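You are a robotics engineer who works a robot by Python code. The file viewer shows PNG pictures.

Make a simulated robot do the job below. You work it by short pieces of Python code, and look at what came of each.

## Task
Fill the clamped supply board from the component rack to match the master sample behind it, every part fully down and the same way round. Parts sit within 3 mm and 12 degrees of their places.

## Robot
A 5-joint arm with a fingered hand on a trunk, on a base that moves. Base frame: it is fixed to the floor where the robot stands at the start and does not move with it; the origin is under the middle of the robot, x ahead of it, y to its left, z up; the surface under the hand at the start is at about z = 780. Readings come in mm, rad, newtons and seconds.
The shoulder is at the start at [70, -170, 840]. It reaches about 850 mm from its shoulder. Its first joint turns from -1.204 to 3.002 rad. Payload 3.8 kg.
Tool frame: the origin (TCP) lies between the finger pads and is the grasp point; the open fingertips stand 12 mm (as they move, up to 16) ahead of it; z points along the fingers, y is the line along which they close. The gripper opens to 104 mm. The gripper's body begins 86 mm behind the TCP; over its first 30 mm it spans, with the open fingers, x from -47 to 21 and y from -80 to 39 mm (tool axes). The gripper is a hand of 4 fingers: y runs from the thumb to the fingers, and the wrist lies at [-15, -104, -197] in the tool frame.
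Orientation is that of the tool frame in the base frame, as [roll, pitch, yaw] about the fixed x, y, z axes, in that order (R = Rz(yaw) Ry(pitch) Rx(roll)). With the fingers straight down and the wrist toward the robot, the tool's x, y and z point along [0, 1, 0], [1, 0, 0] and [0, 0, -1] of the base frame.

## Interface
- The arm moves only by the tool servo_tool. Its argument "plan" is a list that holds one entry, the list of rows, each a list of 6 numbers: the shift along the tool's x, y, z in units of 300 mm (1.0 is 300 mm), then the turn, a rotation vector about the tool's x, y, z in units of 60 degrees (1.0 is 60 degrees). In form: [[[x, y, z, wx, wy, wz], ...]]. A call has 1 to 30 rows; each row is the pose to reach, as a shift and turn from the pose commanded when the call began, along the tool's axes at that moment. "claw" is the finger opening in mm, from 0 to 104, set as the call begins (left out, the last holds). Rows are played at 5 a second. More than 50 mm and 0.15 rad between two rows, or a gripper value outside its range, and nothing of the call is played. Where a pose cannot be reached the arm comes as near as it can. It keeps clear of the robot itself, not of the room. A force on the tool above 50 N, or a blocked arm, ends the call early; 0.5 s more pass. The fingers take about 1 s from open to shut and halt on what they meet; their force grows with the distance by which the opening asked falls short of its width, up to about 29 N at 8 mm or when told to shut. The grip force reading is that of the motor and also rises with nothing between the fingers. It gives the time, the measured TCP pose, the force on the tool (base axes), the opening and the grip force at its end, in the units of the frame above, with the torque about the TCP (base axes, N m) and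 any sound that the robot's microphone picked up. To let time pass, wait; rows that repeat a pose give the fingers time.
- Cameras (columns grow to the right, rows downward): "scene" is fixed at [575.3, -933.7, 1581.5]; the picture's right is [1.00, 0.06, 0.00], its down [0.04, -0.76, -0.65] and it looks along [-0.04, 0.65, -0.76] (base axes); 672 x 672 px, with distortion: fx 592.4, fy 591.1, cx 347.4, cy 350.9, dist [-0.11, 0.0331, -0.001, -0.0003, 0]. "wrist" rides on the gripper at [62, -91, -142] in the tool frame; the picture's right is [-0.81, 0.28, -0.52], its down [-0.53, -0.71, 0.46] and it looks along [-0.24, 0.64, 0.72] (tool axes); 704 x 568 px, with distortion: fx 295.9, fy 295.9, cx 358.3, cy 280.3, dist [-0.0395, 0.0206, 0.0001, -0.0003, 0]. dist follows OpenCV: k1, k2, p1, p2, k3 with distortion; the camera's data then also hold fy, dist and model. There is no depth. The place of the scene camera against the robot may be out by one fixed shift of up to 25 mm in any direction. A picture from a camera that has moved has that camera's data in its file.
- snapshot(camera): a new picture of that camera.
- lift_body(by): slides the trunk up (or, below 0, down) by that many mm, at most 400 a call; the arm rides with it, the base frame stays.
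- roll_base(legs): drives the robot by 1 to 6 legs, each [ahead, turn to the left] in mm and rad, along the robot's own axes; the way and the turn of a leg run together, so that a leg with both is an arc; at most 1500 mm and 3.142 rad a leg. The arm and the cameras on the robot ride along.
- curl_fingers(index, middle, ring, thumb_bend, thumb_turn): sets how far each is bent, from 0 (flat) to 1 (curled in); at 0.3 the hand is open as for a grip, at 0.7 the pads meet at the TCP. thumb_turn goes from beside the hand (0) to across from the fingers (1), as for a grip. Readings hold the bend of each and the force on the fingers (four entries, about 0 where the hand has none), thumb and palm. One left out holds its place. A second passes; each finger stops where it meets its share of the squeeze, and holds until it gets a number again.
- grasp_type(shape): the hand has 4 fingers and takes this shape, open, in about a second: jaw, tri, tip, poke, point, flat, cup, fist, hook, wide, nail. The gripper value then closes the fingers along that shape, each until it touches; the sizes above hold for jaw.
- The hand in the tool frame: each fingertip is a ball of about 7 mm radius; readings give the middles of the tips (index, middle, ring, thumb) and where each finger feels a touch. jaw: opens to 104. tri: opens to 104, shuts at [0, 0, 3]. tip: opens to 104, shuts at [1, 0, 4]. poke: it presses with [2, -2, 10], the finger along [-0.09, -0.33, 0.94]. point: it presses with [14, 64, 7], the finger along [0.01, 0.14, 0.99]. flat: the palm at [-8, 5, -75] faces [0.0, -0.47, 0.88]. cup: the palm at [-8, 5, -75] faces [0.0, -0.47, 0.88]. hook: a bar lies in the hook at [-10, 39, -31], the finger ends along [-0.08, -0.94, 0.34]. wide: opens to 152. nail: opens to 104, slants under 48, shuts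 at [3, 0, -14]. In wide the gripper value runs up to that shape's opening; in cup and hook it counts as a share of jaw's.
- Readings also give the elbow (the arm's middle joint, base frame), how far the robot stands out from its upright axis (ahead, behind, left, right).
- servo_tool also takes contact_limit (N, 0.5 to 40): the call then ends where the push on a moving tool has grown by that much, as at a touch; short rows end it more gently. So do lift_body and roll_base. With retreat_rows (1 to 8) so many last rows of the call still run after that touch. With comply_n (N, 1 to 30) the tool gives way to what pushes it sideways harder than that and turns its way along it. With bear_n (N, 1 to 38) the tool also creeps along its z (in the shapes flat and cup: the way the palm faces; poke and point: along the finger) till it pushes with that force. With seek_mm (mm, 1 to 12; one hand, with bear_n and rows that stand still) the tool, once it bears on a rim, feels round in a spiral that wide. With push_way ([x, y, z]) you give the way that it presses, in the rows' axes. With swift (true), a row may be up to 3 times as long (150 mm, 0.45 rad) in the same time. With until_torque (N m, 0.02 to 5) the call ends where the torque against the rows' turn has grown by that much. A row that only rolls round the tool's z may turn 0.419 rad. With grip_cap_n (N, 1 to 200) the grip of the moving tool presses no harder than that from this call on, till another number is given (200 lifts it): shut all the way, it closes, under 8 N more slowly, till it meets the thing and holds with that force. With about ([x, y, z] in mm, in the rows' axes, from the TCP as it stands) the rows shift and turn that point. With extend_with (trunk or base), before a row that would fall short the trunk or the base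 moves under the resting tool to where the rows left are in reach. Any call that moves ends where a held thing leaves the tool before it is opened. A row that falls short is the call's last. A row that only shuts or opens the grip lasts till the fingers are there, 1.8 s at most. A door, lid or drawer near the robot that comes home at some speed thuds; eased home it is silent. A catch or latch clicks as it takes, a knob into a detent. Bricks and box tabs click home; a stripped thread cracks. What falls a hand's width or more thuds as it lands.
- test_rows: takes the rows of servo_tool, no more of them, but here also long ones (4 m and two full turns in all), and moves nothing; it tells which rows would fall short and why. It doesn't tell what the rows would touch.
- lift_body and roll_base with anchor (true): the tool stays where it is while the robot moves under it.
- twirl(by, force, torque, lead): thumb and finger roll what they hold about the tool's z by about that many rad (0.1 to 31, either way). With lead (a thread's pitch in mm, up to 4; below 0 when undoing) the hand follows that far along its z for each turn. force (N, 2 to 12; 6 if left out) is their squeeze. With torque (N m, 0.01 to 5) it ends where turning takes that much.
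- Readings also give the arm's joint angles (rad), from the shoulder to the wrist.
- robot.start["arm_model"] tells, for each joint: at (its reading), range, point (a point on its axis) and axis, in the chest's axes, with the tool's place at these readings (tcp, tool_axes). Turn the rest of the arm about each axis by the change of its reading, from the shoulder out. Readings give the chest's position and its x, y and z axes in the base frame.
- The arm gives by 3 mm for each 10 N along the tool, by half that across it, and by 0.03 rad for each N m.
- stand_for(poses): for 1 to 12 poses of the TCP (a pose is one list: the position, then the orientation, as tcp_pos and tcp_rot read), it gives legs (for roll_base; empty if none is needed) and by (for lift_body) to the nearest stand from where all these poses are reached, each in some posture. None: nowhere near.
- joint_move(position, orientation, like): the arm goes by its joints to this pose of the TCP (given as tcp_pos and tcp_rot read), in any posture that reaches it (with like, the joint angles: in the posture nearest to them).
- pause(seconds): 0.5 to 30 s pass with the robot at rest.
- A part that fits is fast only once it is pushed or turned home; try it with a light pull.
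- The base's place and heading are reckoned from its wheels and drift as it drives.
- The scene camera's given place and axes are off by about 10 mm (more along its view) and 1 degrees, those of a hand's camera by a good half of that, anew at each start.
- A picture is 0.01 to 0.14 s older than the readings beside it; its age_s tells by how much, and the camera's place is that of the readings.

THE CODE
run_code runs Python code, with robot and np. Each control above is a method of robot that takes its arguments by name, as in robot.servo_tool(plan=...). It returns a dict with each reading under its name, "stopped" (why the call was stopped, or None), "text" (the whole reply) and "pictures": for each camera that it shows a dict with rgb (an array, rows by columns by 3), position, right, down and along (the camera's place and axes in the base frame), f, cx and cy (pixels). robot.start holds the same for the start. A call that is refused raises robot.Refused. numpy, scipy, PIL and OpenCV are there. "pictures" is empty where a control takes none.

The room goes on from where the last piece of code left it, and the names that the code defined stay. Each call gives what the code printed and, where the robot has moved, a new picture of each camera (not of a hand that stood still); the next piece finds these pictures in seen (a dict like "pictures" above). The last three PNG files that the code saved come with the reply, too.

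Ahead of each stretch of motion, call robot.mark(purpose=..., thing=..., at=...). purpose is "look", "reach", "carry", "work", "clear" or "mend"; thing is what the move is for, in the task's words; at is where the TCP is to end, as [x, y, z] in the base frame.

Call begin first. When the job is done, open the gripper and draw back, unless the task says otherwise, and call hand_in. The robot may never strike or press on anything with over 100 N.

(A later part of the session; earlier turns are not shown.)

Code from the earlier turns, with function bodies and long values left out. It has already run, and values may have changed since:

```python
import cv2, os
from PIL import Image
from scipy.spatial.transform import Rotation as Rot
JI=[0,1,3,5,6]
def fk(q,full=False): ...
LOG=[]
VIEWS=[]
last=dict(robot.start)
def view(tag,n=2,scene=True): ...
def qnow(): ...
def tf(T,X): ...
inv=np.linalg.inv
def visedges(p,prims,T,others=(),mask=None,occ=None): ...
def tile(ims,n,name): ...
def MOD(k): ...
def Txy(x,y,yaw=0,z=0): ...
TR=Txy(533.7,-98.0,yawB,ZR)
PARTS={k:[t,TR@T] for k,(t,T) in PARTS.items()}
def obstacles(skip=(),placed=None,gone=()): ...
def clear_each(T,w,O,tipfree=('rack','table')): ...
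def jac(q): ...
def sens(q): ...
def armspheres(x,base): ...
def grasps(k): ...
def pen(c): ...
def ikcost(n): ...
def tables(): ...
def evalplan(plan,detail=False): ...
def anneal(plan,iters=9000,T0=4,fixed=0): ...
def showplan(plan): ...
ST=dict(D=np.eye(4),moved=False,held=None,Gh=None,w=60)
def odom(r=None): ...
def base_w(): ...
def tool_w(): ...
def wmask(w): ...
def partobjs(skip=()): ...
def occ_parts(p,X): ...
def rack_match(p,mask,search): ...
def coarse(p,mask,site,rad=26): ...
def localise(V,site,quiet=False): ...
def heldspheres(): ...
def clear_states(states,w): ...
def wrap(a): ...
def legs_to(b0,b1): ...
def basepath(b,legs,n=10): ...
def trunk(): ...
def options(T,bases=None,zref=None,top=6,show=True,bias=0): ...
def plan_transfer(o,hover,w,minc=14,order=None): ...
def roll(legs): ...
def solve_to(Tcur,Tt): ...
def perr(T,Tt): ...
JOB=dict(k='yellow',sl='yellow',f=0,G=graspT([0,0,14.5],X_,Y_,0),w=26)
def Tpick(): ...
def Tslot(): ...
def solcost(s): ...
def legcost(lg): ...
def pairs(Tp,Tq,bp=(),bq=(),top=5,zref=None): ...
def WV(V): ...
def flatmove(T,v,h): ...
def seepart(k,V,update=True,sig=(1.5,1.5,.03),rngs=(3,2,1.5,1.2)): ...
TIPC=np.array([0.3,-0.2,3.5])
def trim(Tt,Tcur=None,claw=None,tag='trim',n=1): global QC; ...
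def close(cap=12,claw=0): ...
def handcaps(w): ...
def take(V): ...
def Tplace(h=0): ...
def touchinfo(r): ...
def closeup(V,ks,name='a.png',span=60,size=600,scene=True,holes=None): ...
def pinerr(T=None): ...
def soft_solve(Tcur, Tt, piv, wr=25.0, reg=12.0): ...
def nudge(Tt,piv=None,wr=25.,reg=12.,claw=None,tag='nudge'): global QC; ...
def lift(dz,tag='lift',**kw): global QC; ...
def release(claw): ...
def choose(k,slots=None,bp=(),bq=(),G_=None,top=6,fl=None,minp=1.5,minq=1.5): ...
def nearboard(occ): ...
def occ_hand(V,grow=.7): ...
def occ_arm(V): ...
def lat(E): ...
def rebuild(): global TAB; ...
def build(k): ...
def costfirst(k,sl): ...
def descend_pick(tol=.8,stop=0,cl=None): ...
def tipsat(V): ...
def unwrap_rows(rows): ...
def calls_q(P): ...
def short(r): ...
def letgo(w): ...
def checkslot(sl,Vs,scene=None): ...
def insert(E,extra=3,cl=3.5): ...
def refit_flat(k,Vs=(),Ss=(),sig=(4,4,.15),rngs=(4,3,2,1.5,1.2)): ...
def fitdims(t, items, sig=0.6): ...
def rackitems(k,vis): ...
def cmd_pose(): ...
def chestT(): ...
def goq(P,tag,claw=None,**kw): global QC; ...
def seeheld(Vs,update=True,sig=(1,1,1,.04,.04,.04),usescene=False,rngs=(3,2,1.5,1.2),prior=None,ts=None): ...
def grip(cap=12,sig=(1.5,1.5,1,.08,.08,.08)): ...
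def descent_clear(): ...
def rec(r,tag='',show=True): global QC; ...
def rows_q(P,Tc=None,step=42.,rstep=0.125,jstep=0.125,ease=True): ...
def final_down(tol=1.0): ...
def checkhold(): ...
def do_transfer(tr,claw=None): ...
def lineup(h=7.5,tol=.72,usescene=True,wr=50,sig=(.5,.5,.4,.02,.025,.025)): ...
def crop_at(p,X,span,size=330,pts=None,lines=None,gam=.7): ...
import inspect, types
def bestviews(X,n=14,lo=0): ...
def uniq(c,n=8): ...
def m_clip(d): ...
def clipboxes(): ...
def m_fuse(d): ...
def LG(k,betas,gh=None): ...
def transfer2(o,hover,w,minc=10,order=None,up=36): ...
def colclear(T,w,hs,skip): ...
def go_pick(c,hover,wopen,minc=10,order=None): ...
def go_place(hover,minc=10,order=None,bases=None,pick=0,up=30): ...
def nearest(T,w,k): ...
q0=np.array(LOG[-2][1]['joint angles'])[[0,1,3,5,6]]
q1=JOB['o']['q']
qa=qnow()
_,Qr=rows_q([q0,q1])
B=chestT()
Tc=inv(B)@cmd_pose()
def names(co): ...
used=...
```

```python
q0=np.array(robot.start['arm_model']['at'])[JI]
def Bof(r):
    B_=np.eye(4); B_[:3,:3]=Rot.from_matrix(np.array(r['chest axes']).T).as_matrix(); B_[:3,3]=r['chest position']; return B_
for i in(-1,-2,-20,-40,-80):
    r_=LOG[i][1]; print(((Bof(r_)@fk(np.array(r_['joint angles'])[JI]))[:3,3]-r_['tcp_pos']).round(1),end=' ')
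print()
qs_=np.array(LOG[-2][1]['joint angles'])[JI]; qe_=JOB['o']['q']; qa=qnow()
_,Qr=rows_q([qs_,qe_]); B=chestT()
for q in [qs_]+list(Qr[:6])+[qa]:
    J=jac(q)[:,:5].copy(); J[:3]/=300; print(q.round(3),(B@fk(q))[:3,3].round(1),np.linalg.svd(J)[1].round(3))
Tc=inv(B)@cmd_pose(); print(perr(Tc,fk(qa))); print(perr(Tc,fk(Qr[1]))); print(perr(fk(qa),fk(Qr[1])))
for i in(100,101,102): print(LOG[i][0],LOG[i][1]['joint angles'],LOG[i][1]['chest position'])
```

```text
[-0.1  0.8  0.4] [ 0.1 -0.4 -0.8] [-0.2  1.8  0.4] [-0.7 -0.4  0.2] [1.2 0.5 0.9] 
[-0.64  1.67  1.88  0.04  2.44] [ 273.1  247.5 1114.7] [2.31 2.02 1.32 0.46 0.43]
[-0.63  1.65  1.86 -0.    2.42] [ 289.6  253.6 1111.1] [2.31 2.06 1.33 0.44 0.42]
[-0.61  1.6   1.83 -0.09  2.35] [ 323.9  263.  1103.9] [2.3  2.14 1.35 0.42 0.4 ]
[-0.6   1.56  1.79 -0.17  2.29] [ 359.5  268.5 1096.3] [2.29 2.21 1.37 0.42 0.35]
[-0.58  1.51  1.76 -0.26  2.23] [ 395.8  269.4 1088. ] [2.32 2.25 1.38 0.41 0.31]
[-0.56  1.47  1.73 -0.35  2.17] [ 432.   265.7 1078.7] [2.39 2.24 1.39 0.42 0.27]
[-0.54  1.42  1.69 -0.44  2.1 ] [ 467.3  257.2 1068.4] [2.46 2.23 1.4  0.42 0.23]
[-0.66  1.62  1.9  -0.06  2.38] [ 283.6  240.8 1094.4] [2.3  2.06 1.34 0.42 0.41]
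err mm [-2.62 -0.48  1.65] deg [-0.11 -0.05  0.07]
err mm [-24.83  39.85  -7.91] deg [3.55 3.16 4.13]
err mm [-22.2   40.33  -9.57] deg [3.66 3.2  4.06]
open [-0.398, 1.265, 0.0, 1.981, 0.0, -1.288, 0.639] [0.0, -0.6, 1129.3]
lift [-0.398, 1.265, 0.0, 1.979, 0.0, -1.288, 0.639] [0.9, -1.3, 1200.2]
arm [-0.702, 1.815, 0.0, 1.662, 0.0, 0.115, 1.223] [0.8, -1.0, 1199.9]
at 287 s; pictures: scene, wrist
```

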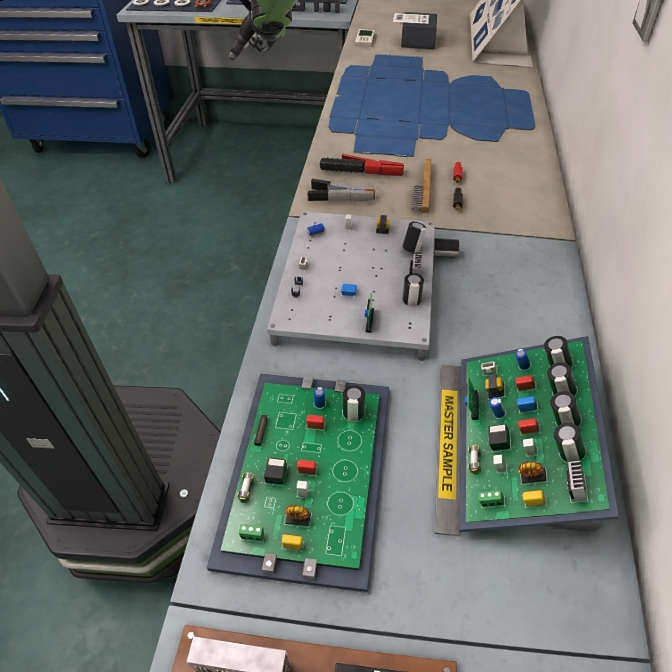

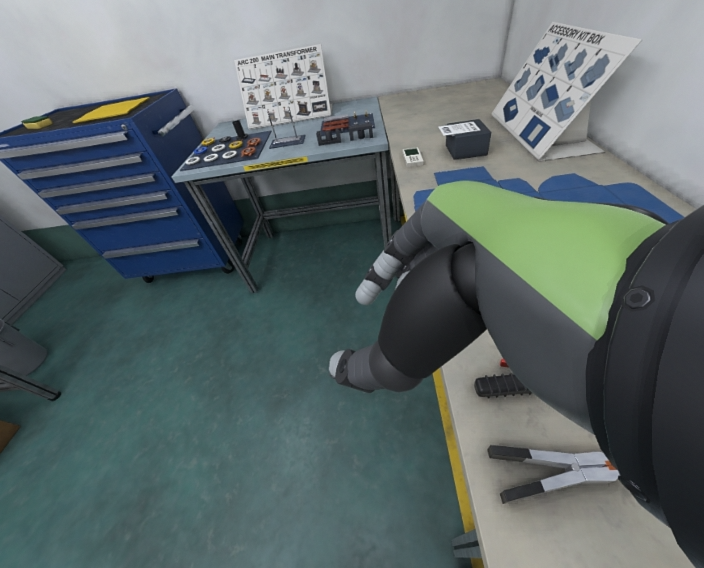

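```python
op=options(Tpick(),None,top=3); o=dict(JOB['o']); o['legs']=[]; o['b']=base_w(); 
oo=[x_ for x_ in op if not x_['legs']]; o=oo[0] if oo else o; print(o)
tr=plan_transfer(o,max(34,trunk()-o['z']),38,10); print(tr['P'],tr['zt'],trunk())
assert abs(tr['zt']-trunk())<6
tr['zt']=trunk(); do_transfer(tr,claw=38)
V=view('hover bluef'); T_=localise(V,'rack'); print(perr(T_,Tpick())); checkslot('red1',[],[V]); seepart('bluef',V,False); closeup(V,['bluef'],span=70)
```

```text
0 c5.1 base [ -61. -234.] h90 q [-0.27  0.73  1.17 -1.76  1.15] z1376 dq0.062 dz14 []
1 c5.1 base [ -61. -234.] h90 q [-0.27  0.73  1.17 -1.77  1.15] z1375 dq0.062 dz14 []
2 c7.4 base [ -61. -234.] h87 q [-0.27  0.77  1.32 -1.87  1.11] z1344 dq0.057 dz15 [[0.0, -0.05]]
{'c': np.float64(5.13636117066441), 'b': array([ -61.  , -234.08,    1.57]), 'q': array([-0.27,  0.73,  1.17, -1.76,  1.15]), 'z': np.float64(1375.6439213998908), 'legs': [], 'dq': np.float64(0.06176271310981993), 'dz': np.float64(14.327891473231947)}
transfer: trunk +0 to 1411, hover 35, order ba, clear (27.7, 'bluef', 31) rows 20 max tcp z 1094
[[-0.66  1.62  1.9  -0.06  2.38]
 [-0.7   1.51  1.95 -0.29  2.23]
 [-0.72  1.39  1.99 -0.52  2.08]
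 [-0.71  1.26  2.   -0.74  1.93]
 [-0.69  1.14  2.   -0.95  1.78]
 [-0.65  1.02  1.96 -1.15  1.64]
 [-0.58  0.93  1.89 -1.33  1.51]
 [-0.51  0.85  1.77 -1.5   1.39]
 [-0.43  0.79  1.61 -1.63  1.29]
 [-0.35  0.76  1.4  -1.72  1.21]
 [-0.27  0.73  1.17 -1.76  1.15]] 1411.1 1411.1
arm t=292 tcp=[512.8, -146.3, 872.2] F=[-0.4, 0.5, 0.2] w=37.4
view 102 hover bluef
loc: rack 14 board 1 med 0.11 px; shift [-2.7 18.7  0.8] rot [-0.    0.01  1.84] tcp [ 517.4 -132.3  873.3]
err mm [-3.77 18.16 36.21] deg [-0.11  0.07  1.59]
red1 vs master place: mm [ 0.1 -0.5  0.5] deg [-0.4 -0.1  0.4] sd [0.3 1.  1.5]
bluef seen off by [ 0.36 -2.23] 0.2 deg sd [0.12 0.22]
at 292 s; pictures: scene, wrist, a.png
```

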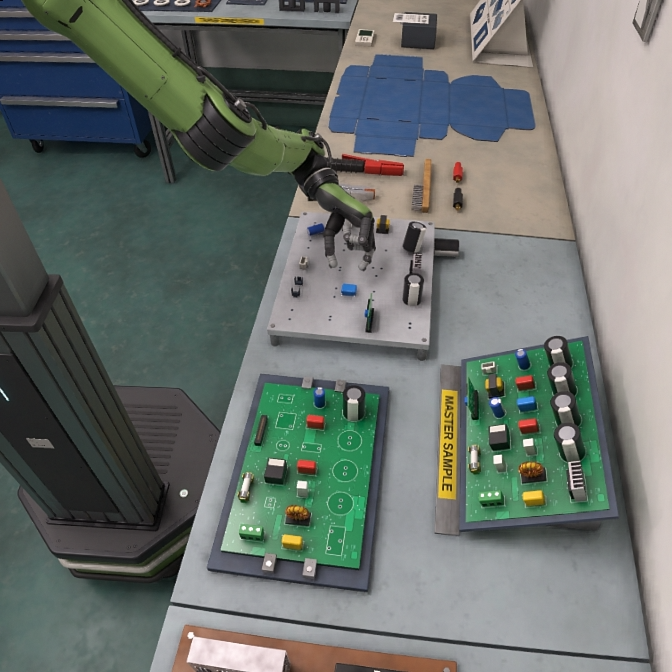

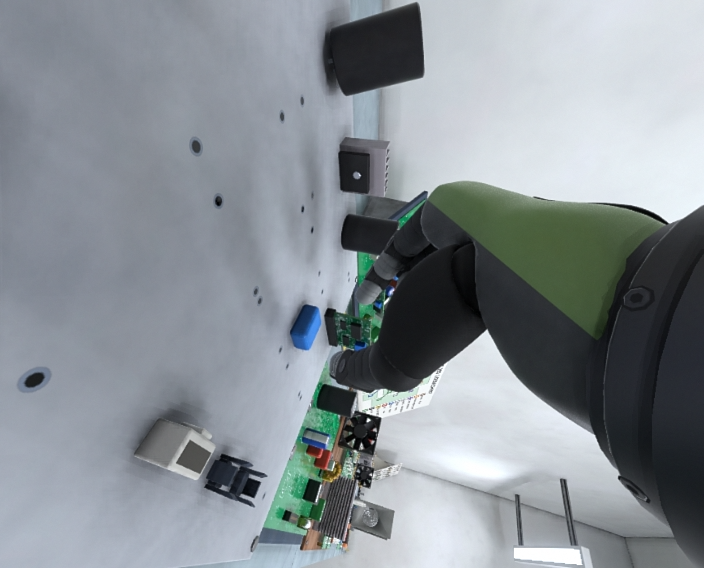

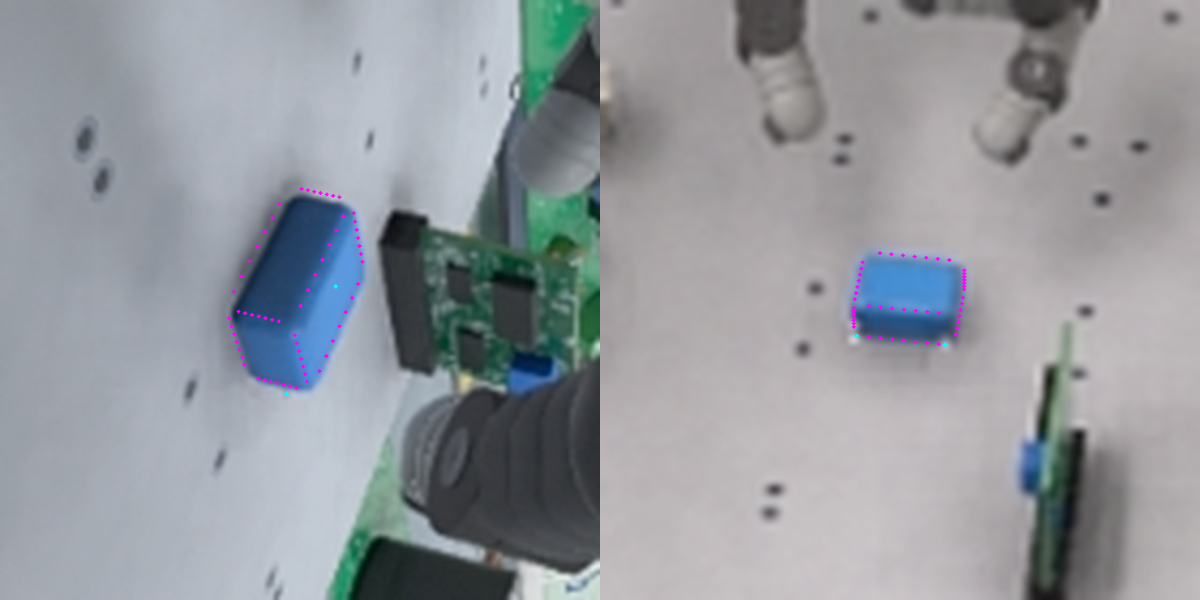

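```python
refit_flat('bluef',[VIEWS[102],VIEWS[97]],[VIEWS[102]],sig=(1.5,1.5,.04),rngs=(3,2,1.5,1.2))
print((inv(TR)@PARTS['bluef'][1])[:3,3])
dq_,dz_=soft_solve(ST['T'],Tpick(),TIPC,80,8); Bw=ST['T']@inv(fk(qnow())); Tn=Txy(0,0,0,dz_)@Bw@fk(qnow()+dq_); print(dq_,dz_,perr(Tn,Tpick()))
print({k:round(float(v),1) for k,v in colclear(Tn,38,np.arange(0,40,5),['bluef']).items() if v<25})
for s in np.linspace(0,1,5): print(s,{k:round(float(v),1) for k,v in clear_each(Bw@fk(qnow()+s*dq_),38,obstacles()).items() if v<25})
```

```text
bluef moved [-0.16 -0.69] -0.0 deg sd [0.08 0.17]
[-10.18 -71.69   6.  ]
[ 0.   -0.02 -0.08  0.06  0.02] -20.450651117825057 err mm [-0.04  0.03 -0.  ] deg [-0.1  -0.12  0.1 ]
{'table': 20.0, 'rack': 6.5, 'blue1': 5.4}
0.0 {'table': 20.0, 'rack': 20.0}
0.25 {'table': 20.0, 'rack': 20.0}
0.5 {'table': 20.0, 'rack': 20.0, 'bluef': 21.1}
0.75 {'table': 20.0, 'rack': 20.0, 'bluef': 17.7}
1.0 {'table': 20.0, 'rack': 20.0, 'bluef': 14.8, 'blue1': 24.9}
at 292 s; pictures: none, as the robot has not moved
```

```python
dz_=nudge(Tpick(),wr=80,reg=8); V=view('near bluef'); localise(V,'rack'); print(perr(V['T'],Tpick())); seepart('bluef',V,False)
V=final_down(1.2); closeup(V,['bluef'],span=60)
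```

```text
nudge dq [0.8, -16.7, -80.7, 62.9, 23.1] got [1.0, -16.0, -80.0, 66.0, 26.0] dz -20.5 F [0.8, 0.9, 0.4] 
view 103 near bluef
loc: rack 13 board 0 med 0.11 px; shift [-0.2 -0.  -0.2] rot [-0.   -0.07 -0.14] tcp [ 521.7 -150.7  857. ]
err mm [ 0.75  0.41 19.86] deg [ 0.1  -0.17  0.11]
bluef seen off by [ 0.79 -1.97] 0.0 deg sd [0.12 0.22]
down t=294 tcp=[517.0, -164.5, 836.7] F=[-0.4, 0.0, -0.2] w=37.4
view 104 at bluef
err mm [1.13 0.76 0.02] deg [ 0.06 -0.12  0.15]
   tips in part frame [[-27.4, 2.3, 16.0], [26.1, 3.2, 16.5]] above rack [8.3 9.2] ff [0.0, 0.0, 0.0, 0.0, 0.0, 0.0]
at 294 s; pictures: scene, wrist, a.png
```

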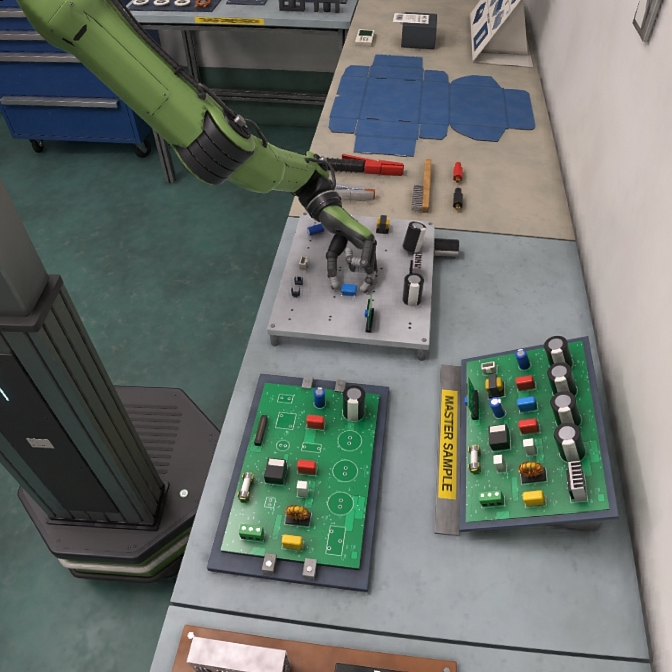

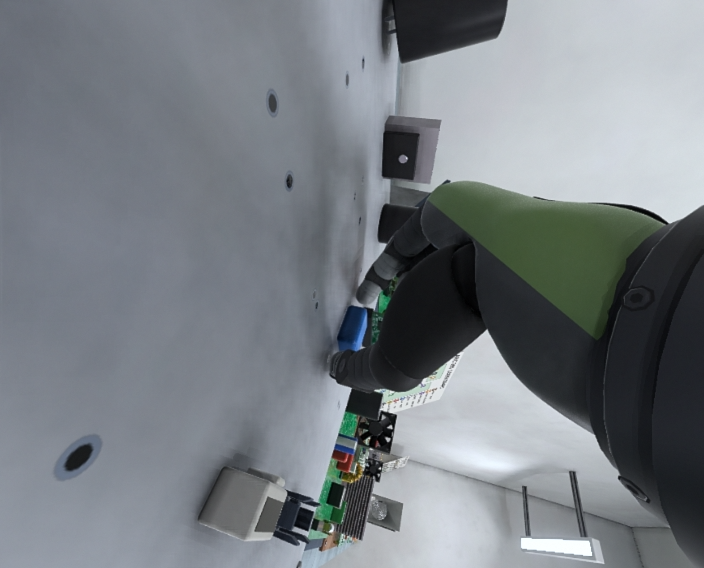

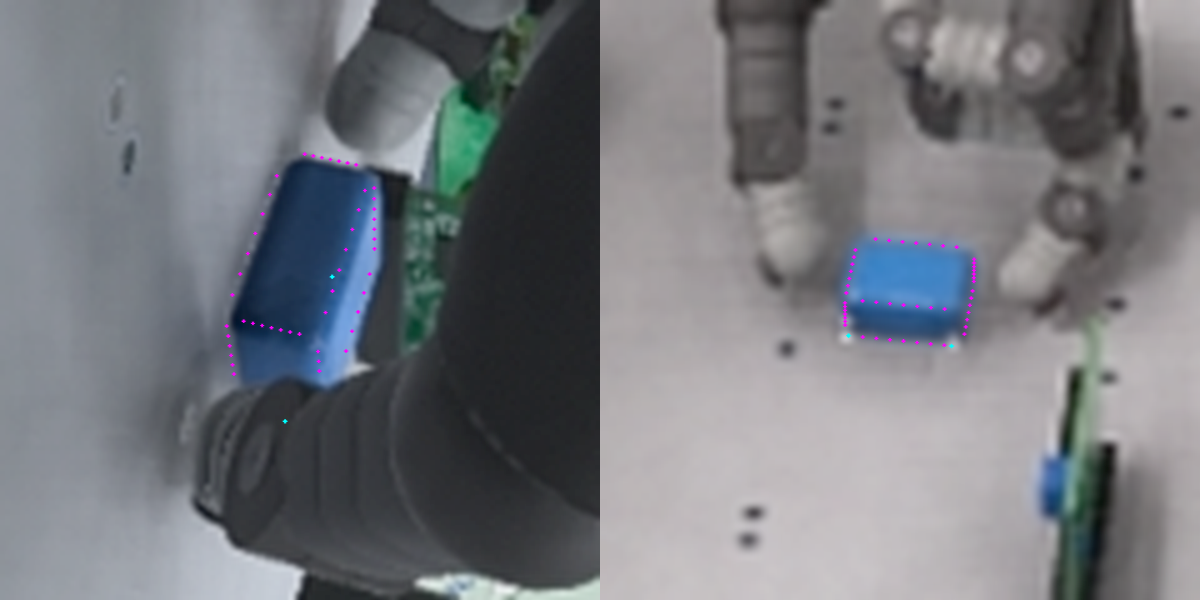

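```python
JOB['ts']=2
V=grip(12); closeup(V,['bluef'],span=60); print(last['touch'])
```

```text
close t=296 tcp=[516.8, -164.6, 836.5] F=[0.3, 0.2, -0.4] w=21.2 EX {'mean force': [-0.15, -0.09, 0.06]}
   tips [0.0, 16.3, 3.6] [0.7, -19.5, 2.7] ff [10.8, 0.1, 0.0, 0.0, 10.8, 0.1] bend [0.62, 0.97, 0.99, 0.6, 1.0]
view 105 grip bluef
   n [25, 30] med px 0.16 inl 0.82
   in hand moved [-1.29 -0.61 -0.03] [ 1.3 -0.4  0.5] sd [0.17 0.52 0.32] [2.2 1.  1.3] gap [0.33 0.28]
   tips in part frame [[-18.0, 1.7, 16.9], [17.8, 1.4, 17.1]] above rack [8.7 8.6] ff [10.8, 0.1, 0.0, 0.0, 10.8, 0.1]
[[-0.3, 11.0, 3.3], None, None, [0.1, -15.5, 2.8]]
at 296 s; pictures: scene, wrist, a.png
```

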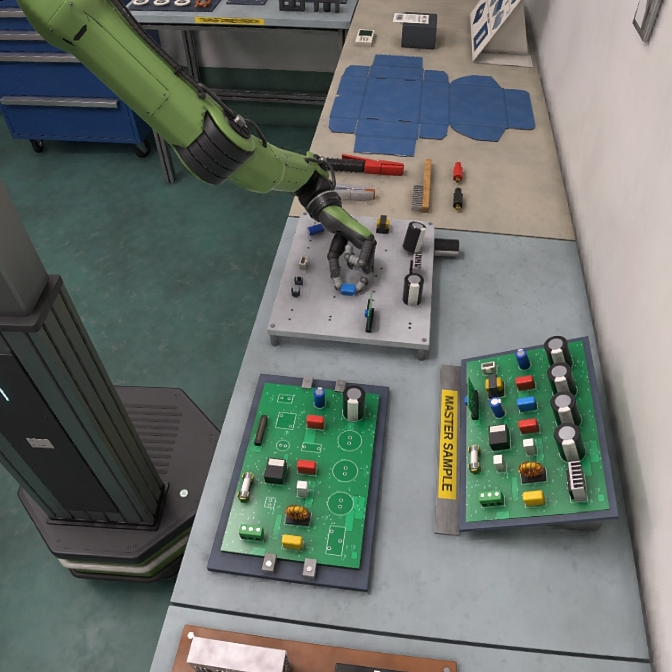

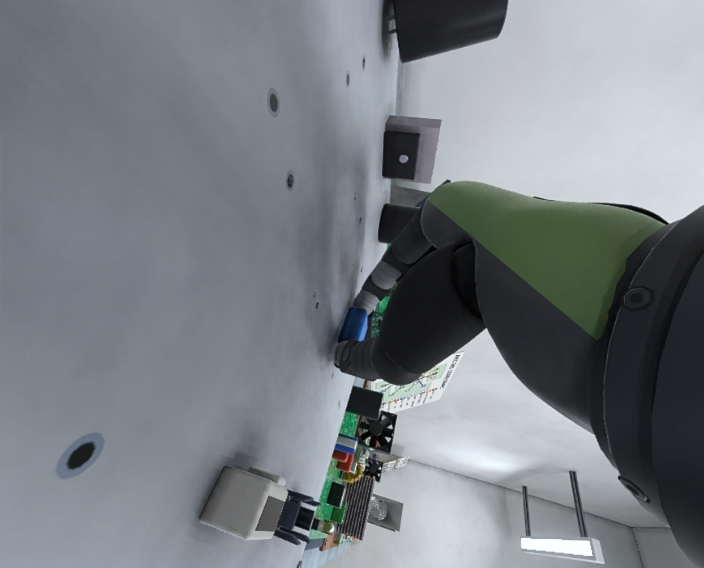

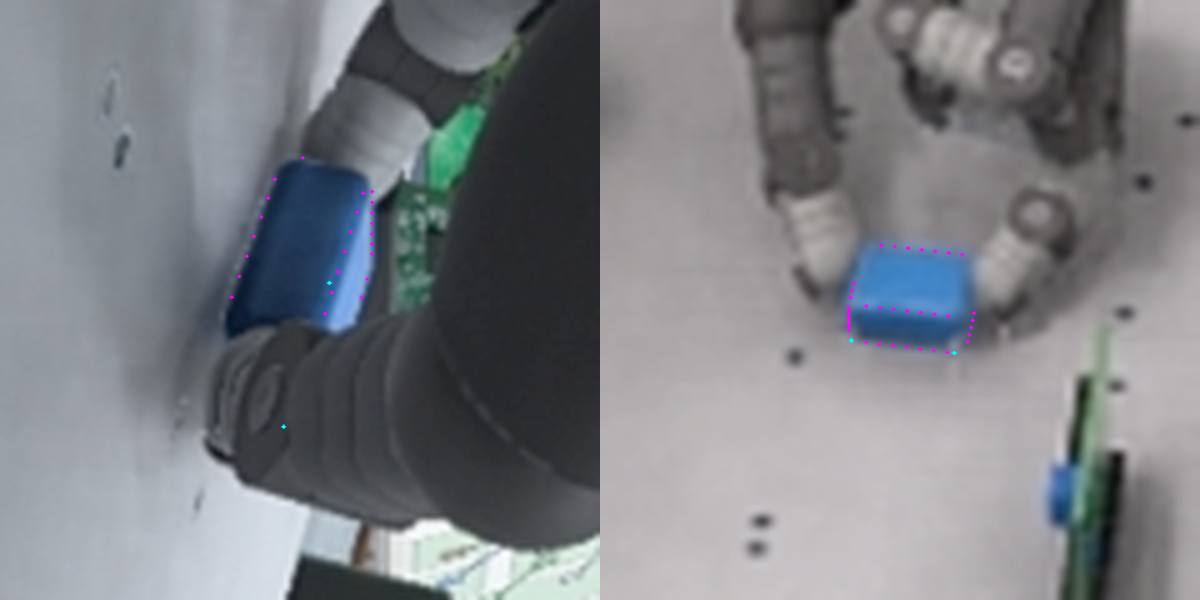

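```python
V=go_place(30); seeheld([V],True,usescene=True,sig=(1.5,1.5,1.5,.08,.08,.08)); E=pinerr(); closeup(V,['bluef'],span=60,holes=True); print(last['fingertips'],last['finger forces']); descent_clear()
```

```text
0 c6.7 base [ -61. -234.] h39 q [-0.63  0.89  1.12  0.34  1.79] z1380 dq0.048 dz14 [[0.0, -0.92]]
1 c7.0 base [ -61. -234.] h36 q [-0.67  0.96  1.25  0.26  1.83] z1355 dq0.047 dz13 [[0.0, -0.97]]
transfer: trunk +50 to 1444, hover 64, order ba, clear (14.9, 'card', 2) rows 20 max tcp z 890
   column {'table': 20.0, 'rack': 20.0}
lift t=297 tcp=[517.4, -165.7, 886.3] F=[-0.6, -0.3, 0.5] w=21.3
roll t=300 tcp=[339.4, -654.6, 887.6] F=[-0.3, -0.4, -0.4] w=21.3
arm t=304 tcp=[472.1, -489.4, 880.7] F=[-0.4, 0.5, -0.4] w=20.9
lower t=305 tcp=[471.6, -488.2, 850.3] F=[-0.5, -0.2, -0.6] w=20.9
view 106 hover slot bluef
loc: rack 6 board 108 med 0.09 px; shift [ -6.5 -14.4   0.2] rot [ 0.09  0.06 -1.51] tcp [ 480.  -489.4  849.9]
   n [23, 0] med px 0.10 inl 0.96
   in hand moved [0.69 0.13 0.16] [ 0.9 -2.5  0.8] sd [0.41 0.73 1.06] [2.2 1.4 1.4] gap [0.21 0.4 ]
   pins off (slot frame) [[5.75, 12.41, 30.28], [5.74, 11.85, 30.72]] tilt/yaw [ 2.5 -1.1 -1.4]
[[0.0, 16.3, 3.6], [-8.6, -2.9, -57.5], [-25.2, -5.1, -64.6], [0.7, -19.5, 2.7]] [10.7, 0.0, 0.0, 0.0, 10.7, 0.0]
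   descent clearance {'redA': 2.0}
at 305 s; pictures: scene, wrist, a.png
```

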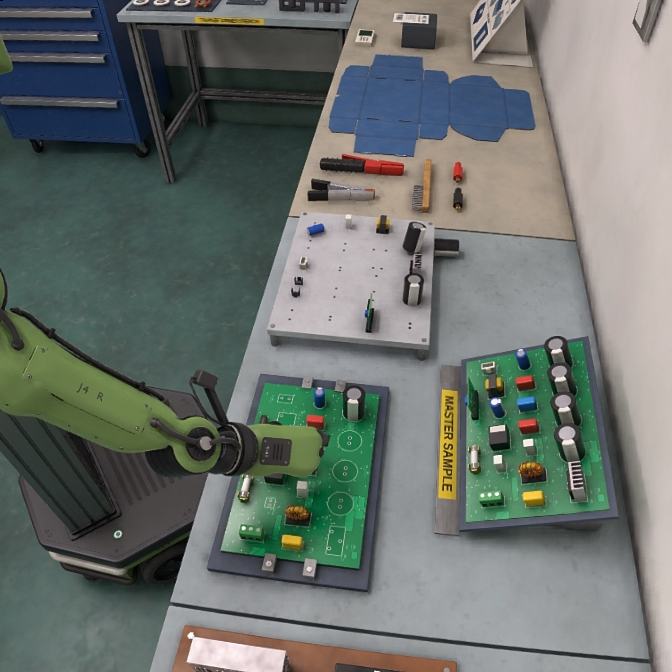

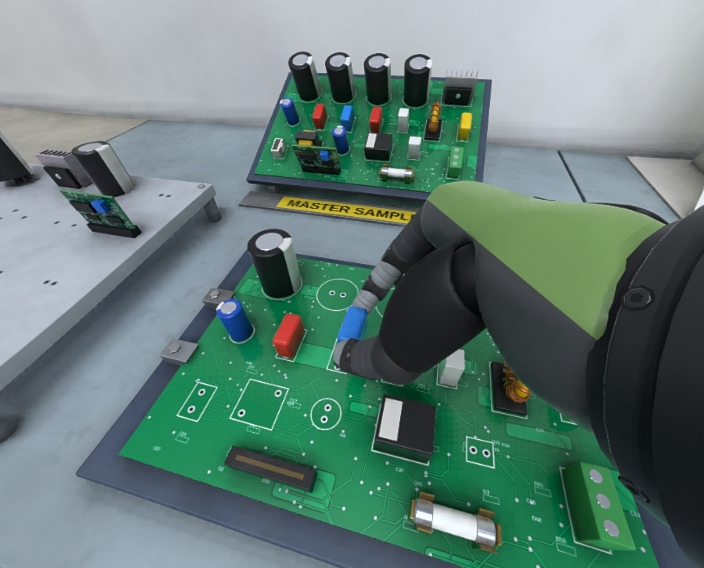

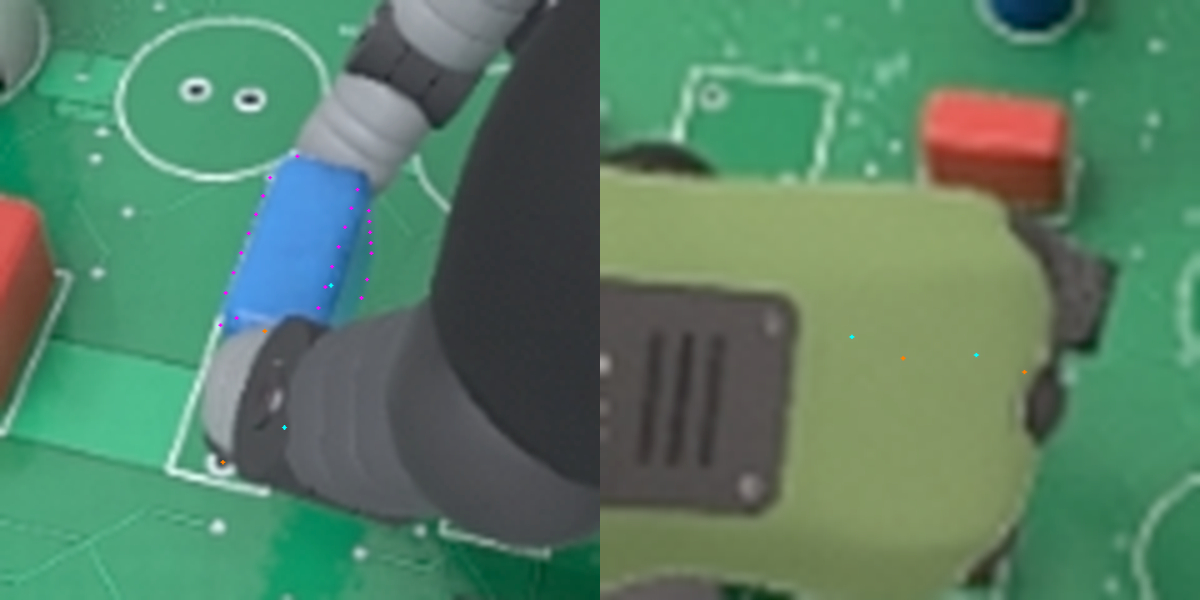

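```python
def handcrop(V,box=(320,285,390,355),size=560,model=True,stretch=True):
    p=WV(V); s=size/(box[2]-box[0]); im=np.array(Image.fromarray(p['rgb']).crop(box).resize((size,int(round((box[3]-box[1])*s))),Image.LANCZOS)).astype(float)
    if stretch: lo,hi=np.percentile(im,1),np.percentile(im,99); im=np.clip((im-lo)/(hi-lo),0,1)**.75*255
    im=im.astype(np.uint8).copy()
    if model:
        t=PARTS[ST['held']][0]; uv,n,wt=visedges(p,MOD(t),V['T']@inv(ST['Gh']),(),None,None)
        for u in uv[wt>0]: q=((u+.5-box[:2])*s-.5)*16; cv2.circle(im,(int(q[0]),int(q[1])),20,(255,0,255),-1,cv2.LINE_AA,4)
    return im
V6=view('hover again',n=8); V6['T']=V['T']; V6.update({k:v for k,v in V.items() if k not in('w','s','r','tag')})
tile([handcrop(VIEWS[105],model=False),handcrop(V6,model=False),handcrop(VIEWS[105]),handcrop(V6)],2,'a.png')
print(MOD('film'))
```

```text
view 107 hover again
[{'t': 'box', 'c': array([ 0.  ,  0.  , 10.35]), 'h': array([13.  ,  6.  , 10.35]), 'r': 1.8, 'edge': True}]
at 305 s; pictures: a.png
```

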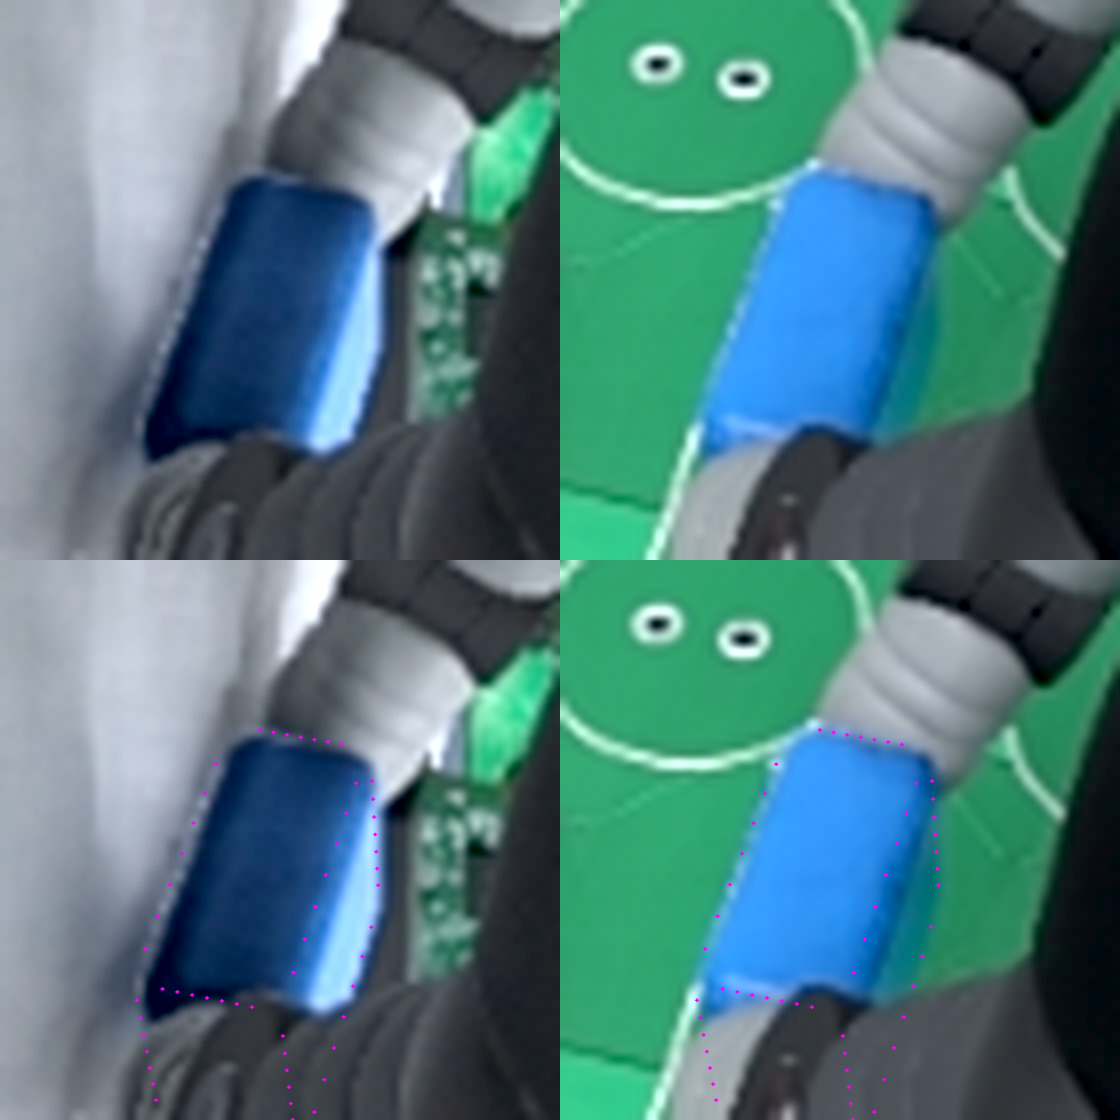

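```python
JOB['ts']=1
seeheld([VIEWS[105],V6],True,usescene=True,sig=(1.5,1.5,1,.015,.015,.02),prior=JOB['G0']); E=pinerr(V['T']); descent_clear()
tile([handcrop(VIEWS[105]),handcrop(V6)],2,'a.png')
```

```text
n [22, 31, 20, 0] med px 0.18 inl 0.82
   in hand moved [-1.23 -0.74 -0.05] [ 0.1 -0.1  0. ] sd [0.15 0.33 0.31] [0.8 0.6 0.7] gap [0.47 0.13]
   pins off (slot frame) [[5.08, 12.03, 30.55], [5.06, 11.45, 30.02]] tilt/yaw [-0.2  1.3 -1.5]
   descent clearance {'redA': 3.7}
at 305 s; pictures: a.png
```

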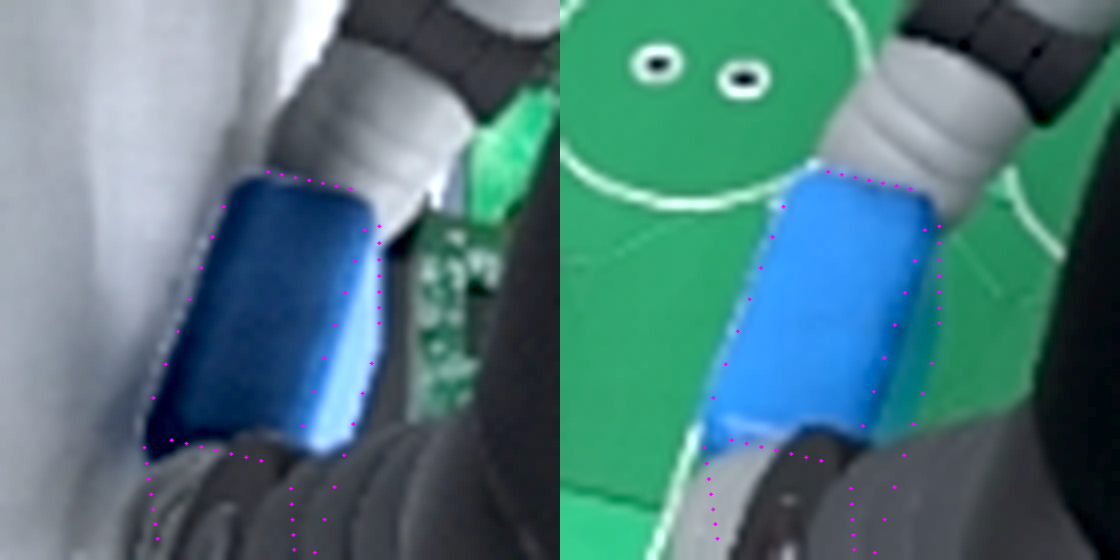

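```python
def safe_nudge(Tt,wr=50,reg=12.,slack=1.0):
    piv=tf(inv(ST['Gh']),[0,0,-5]) if ST['held'] else TIPC
    dq,dz=soft_solve(ST['T'],Tt,np.array(piv,float),wr,reg)
    if dz>slack+2:
        lift(dz,'up first'); ST['T']=Txy(0,0,0,dz)@ST['T']; nudge(Tt,wr=wr,reg=reg); return 0.
    return nudge(Tt,wr=wr,reg=reg)
def lineup(h=7.5,tol=.72,usescene=True,wr=50,sig=(.5,.5,.4,.02,.025,.025)):
    assert descent_clear()>JOB.get('minq',1)
    dz=safe_nudge(Tplace(h),wr)
    if abs(dz)>1: lift(dz,'down')
    checkhold(); V=view('over '+JOB['sl']); localise(V,'board'); seeheld([V],True,sig=sig,usescene=usescene); E=pinerr()
    for it in range(3):
        if lat(E)<tol: break
        yaw=np.linalg.norm(E[:,:2]-E[:,:2].mean(0),axis=1).max()
        nudge(Tplace(h),wr=30 if yaw>.35 else 6); V=view('over '+JOB['sl']); localise(V,'board',True); E=pinerr()
    return V,E
V,E=lineup(sig=(.2,.2,.2,.004,.004,.008)); closeup(V,['bluef'],span=60,holes=True); print(last['finger forces'])
```

```text
descent clearance {'redA': 3.7}
nudge dq [-24.8, 40.1, 65.2, -34.7, 32.4] got [-22.0, 39.0, 63.0, -31.0, 32.0] dz -35.9 F [0.0, -0.7, -1.0] 
down t=307 tcp=[476.8, -476.5, 826.5] F=[-0.4, 0.3, 1.0] w=20.5
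view 108 over bluef
loc: rack 6 board 98 med 0.10 px; shift [ 0.3 -0.1  0.3] rot [0.01 0.04 0.05] tcp [ 485.8 -477.7  826.8]
   n [24, 0] med px 0.45 inl 0.62
   in hand moved [ 0.01  0.05 -0.04] [-0.  -0.   0.1] sd [0.14 0.18 0.18] [0.2 0.2 0.4] gap [0.42 0.07]
   pins off (slot frame) [[0.11, -0.35, 7.44], [0.11, -0.47, 7.08]] tilt/yaw [-0.6  0.9 -0.3]
[11.2, 0.1, 0.0, 0.0, 11.2, 0.0]
at 307 s; pictures: scene, wrist, a.png
```

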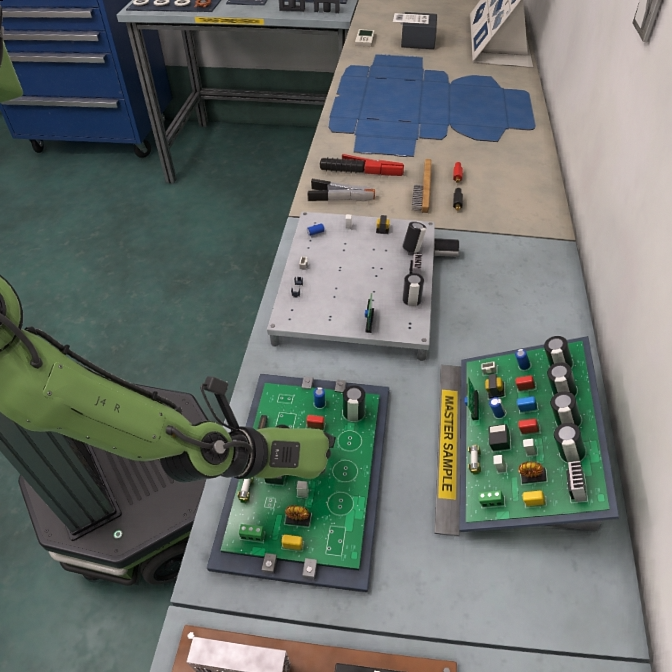

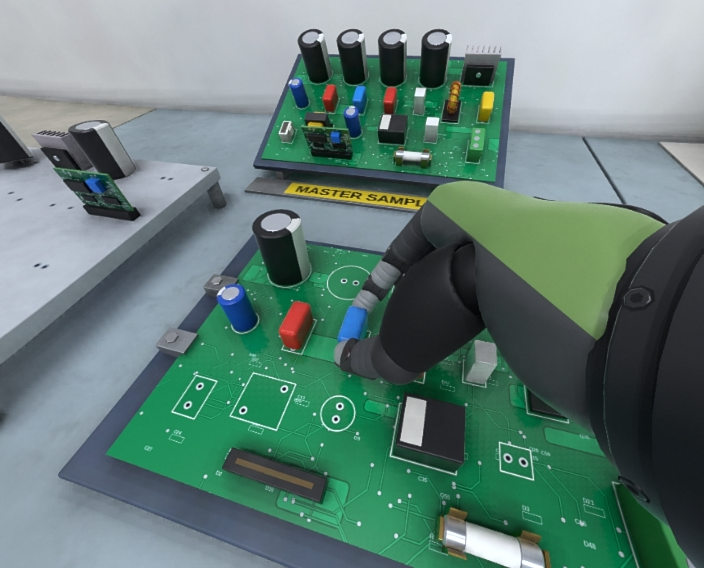

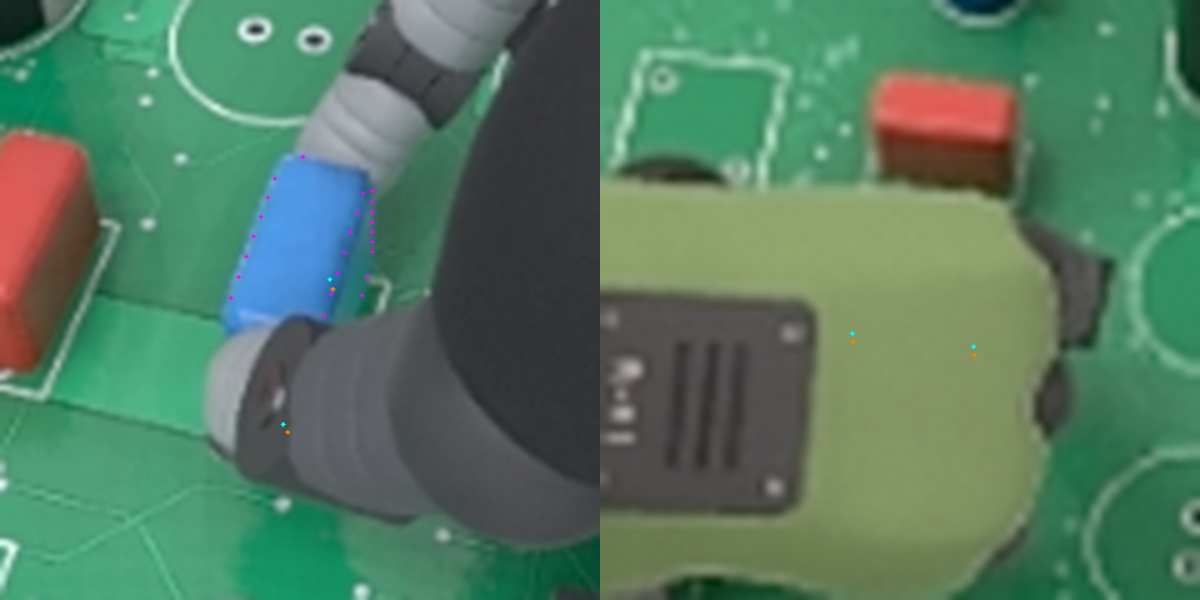

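```python
V,E=insert(E,cl=3.5); closeup(V,['bluef'],span=60,holes=True); print(last['finger forces'])
```

```text
insert t=308 tcp=[478.2, -477.7, 817.7] F=[-0.2, -0.6, 1.1] w=20.4 STOPPED: the force on the tool changed by as much as was asked; the commanded p
view 109 in bluef
   pins off (slot frame) [[-0.34, -0.23, -0.42], [-0.34, -0.34, -0.72]] tilt/yaw [-0.7  0.8 -0.3]
   n [24, 0] med px 0.23 inl 0.88
   in hand moved [0.6  0.24 0.09] [-0.6 -2.2  0.7] sd [0.28 0.53 0.7 ] [2.  1.4 1.2] gap [0.79 0.3 ]
[11.4, 0.1, 0.0, 0.0, 11.7, 0.0]
at 308 s; pictures: scene, wrist, a.png
```

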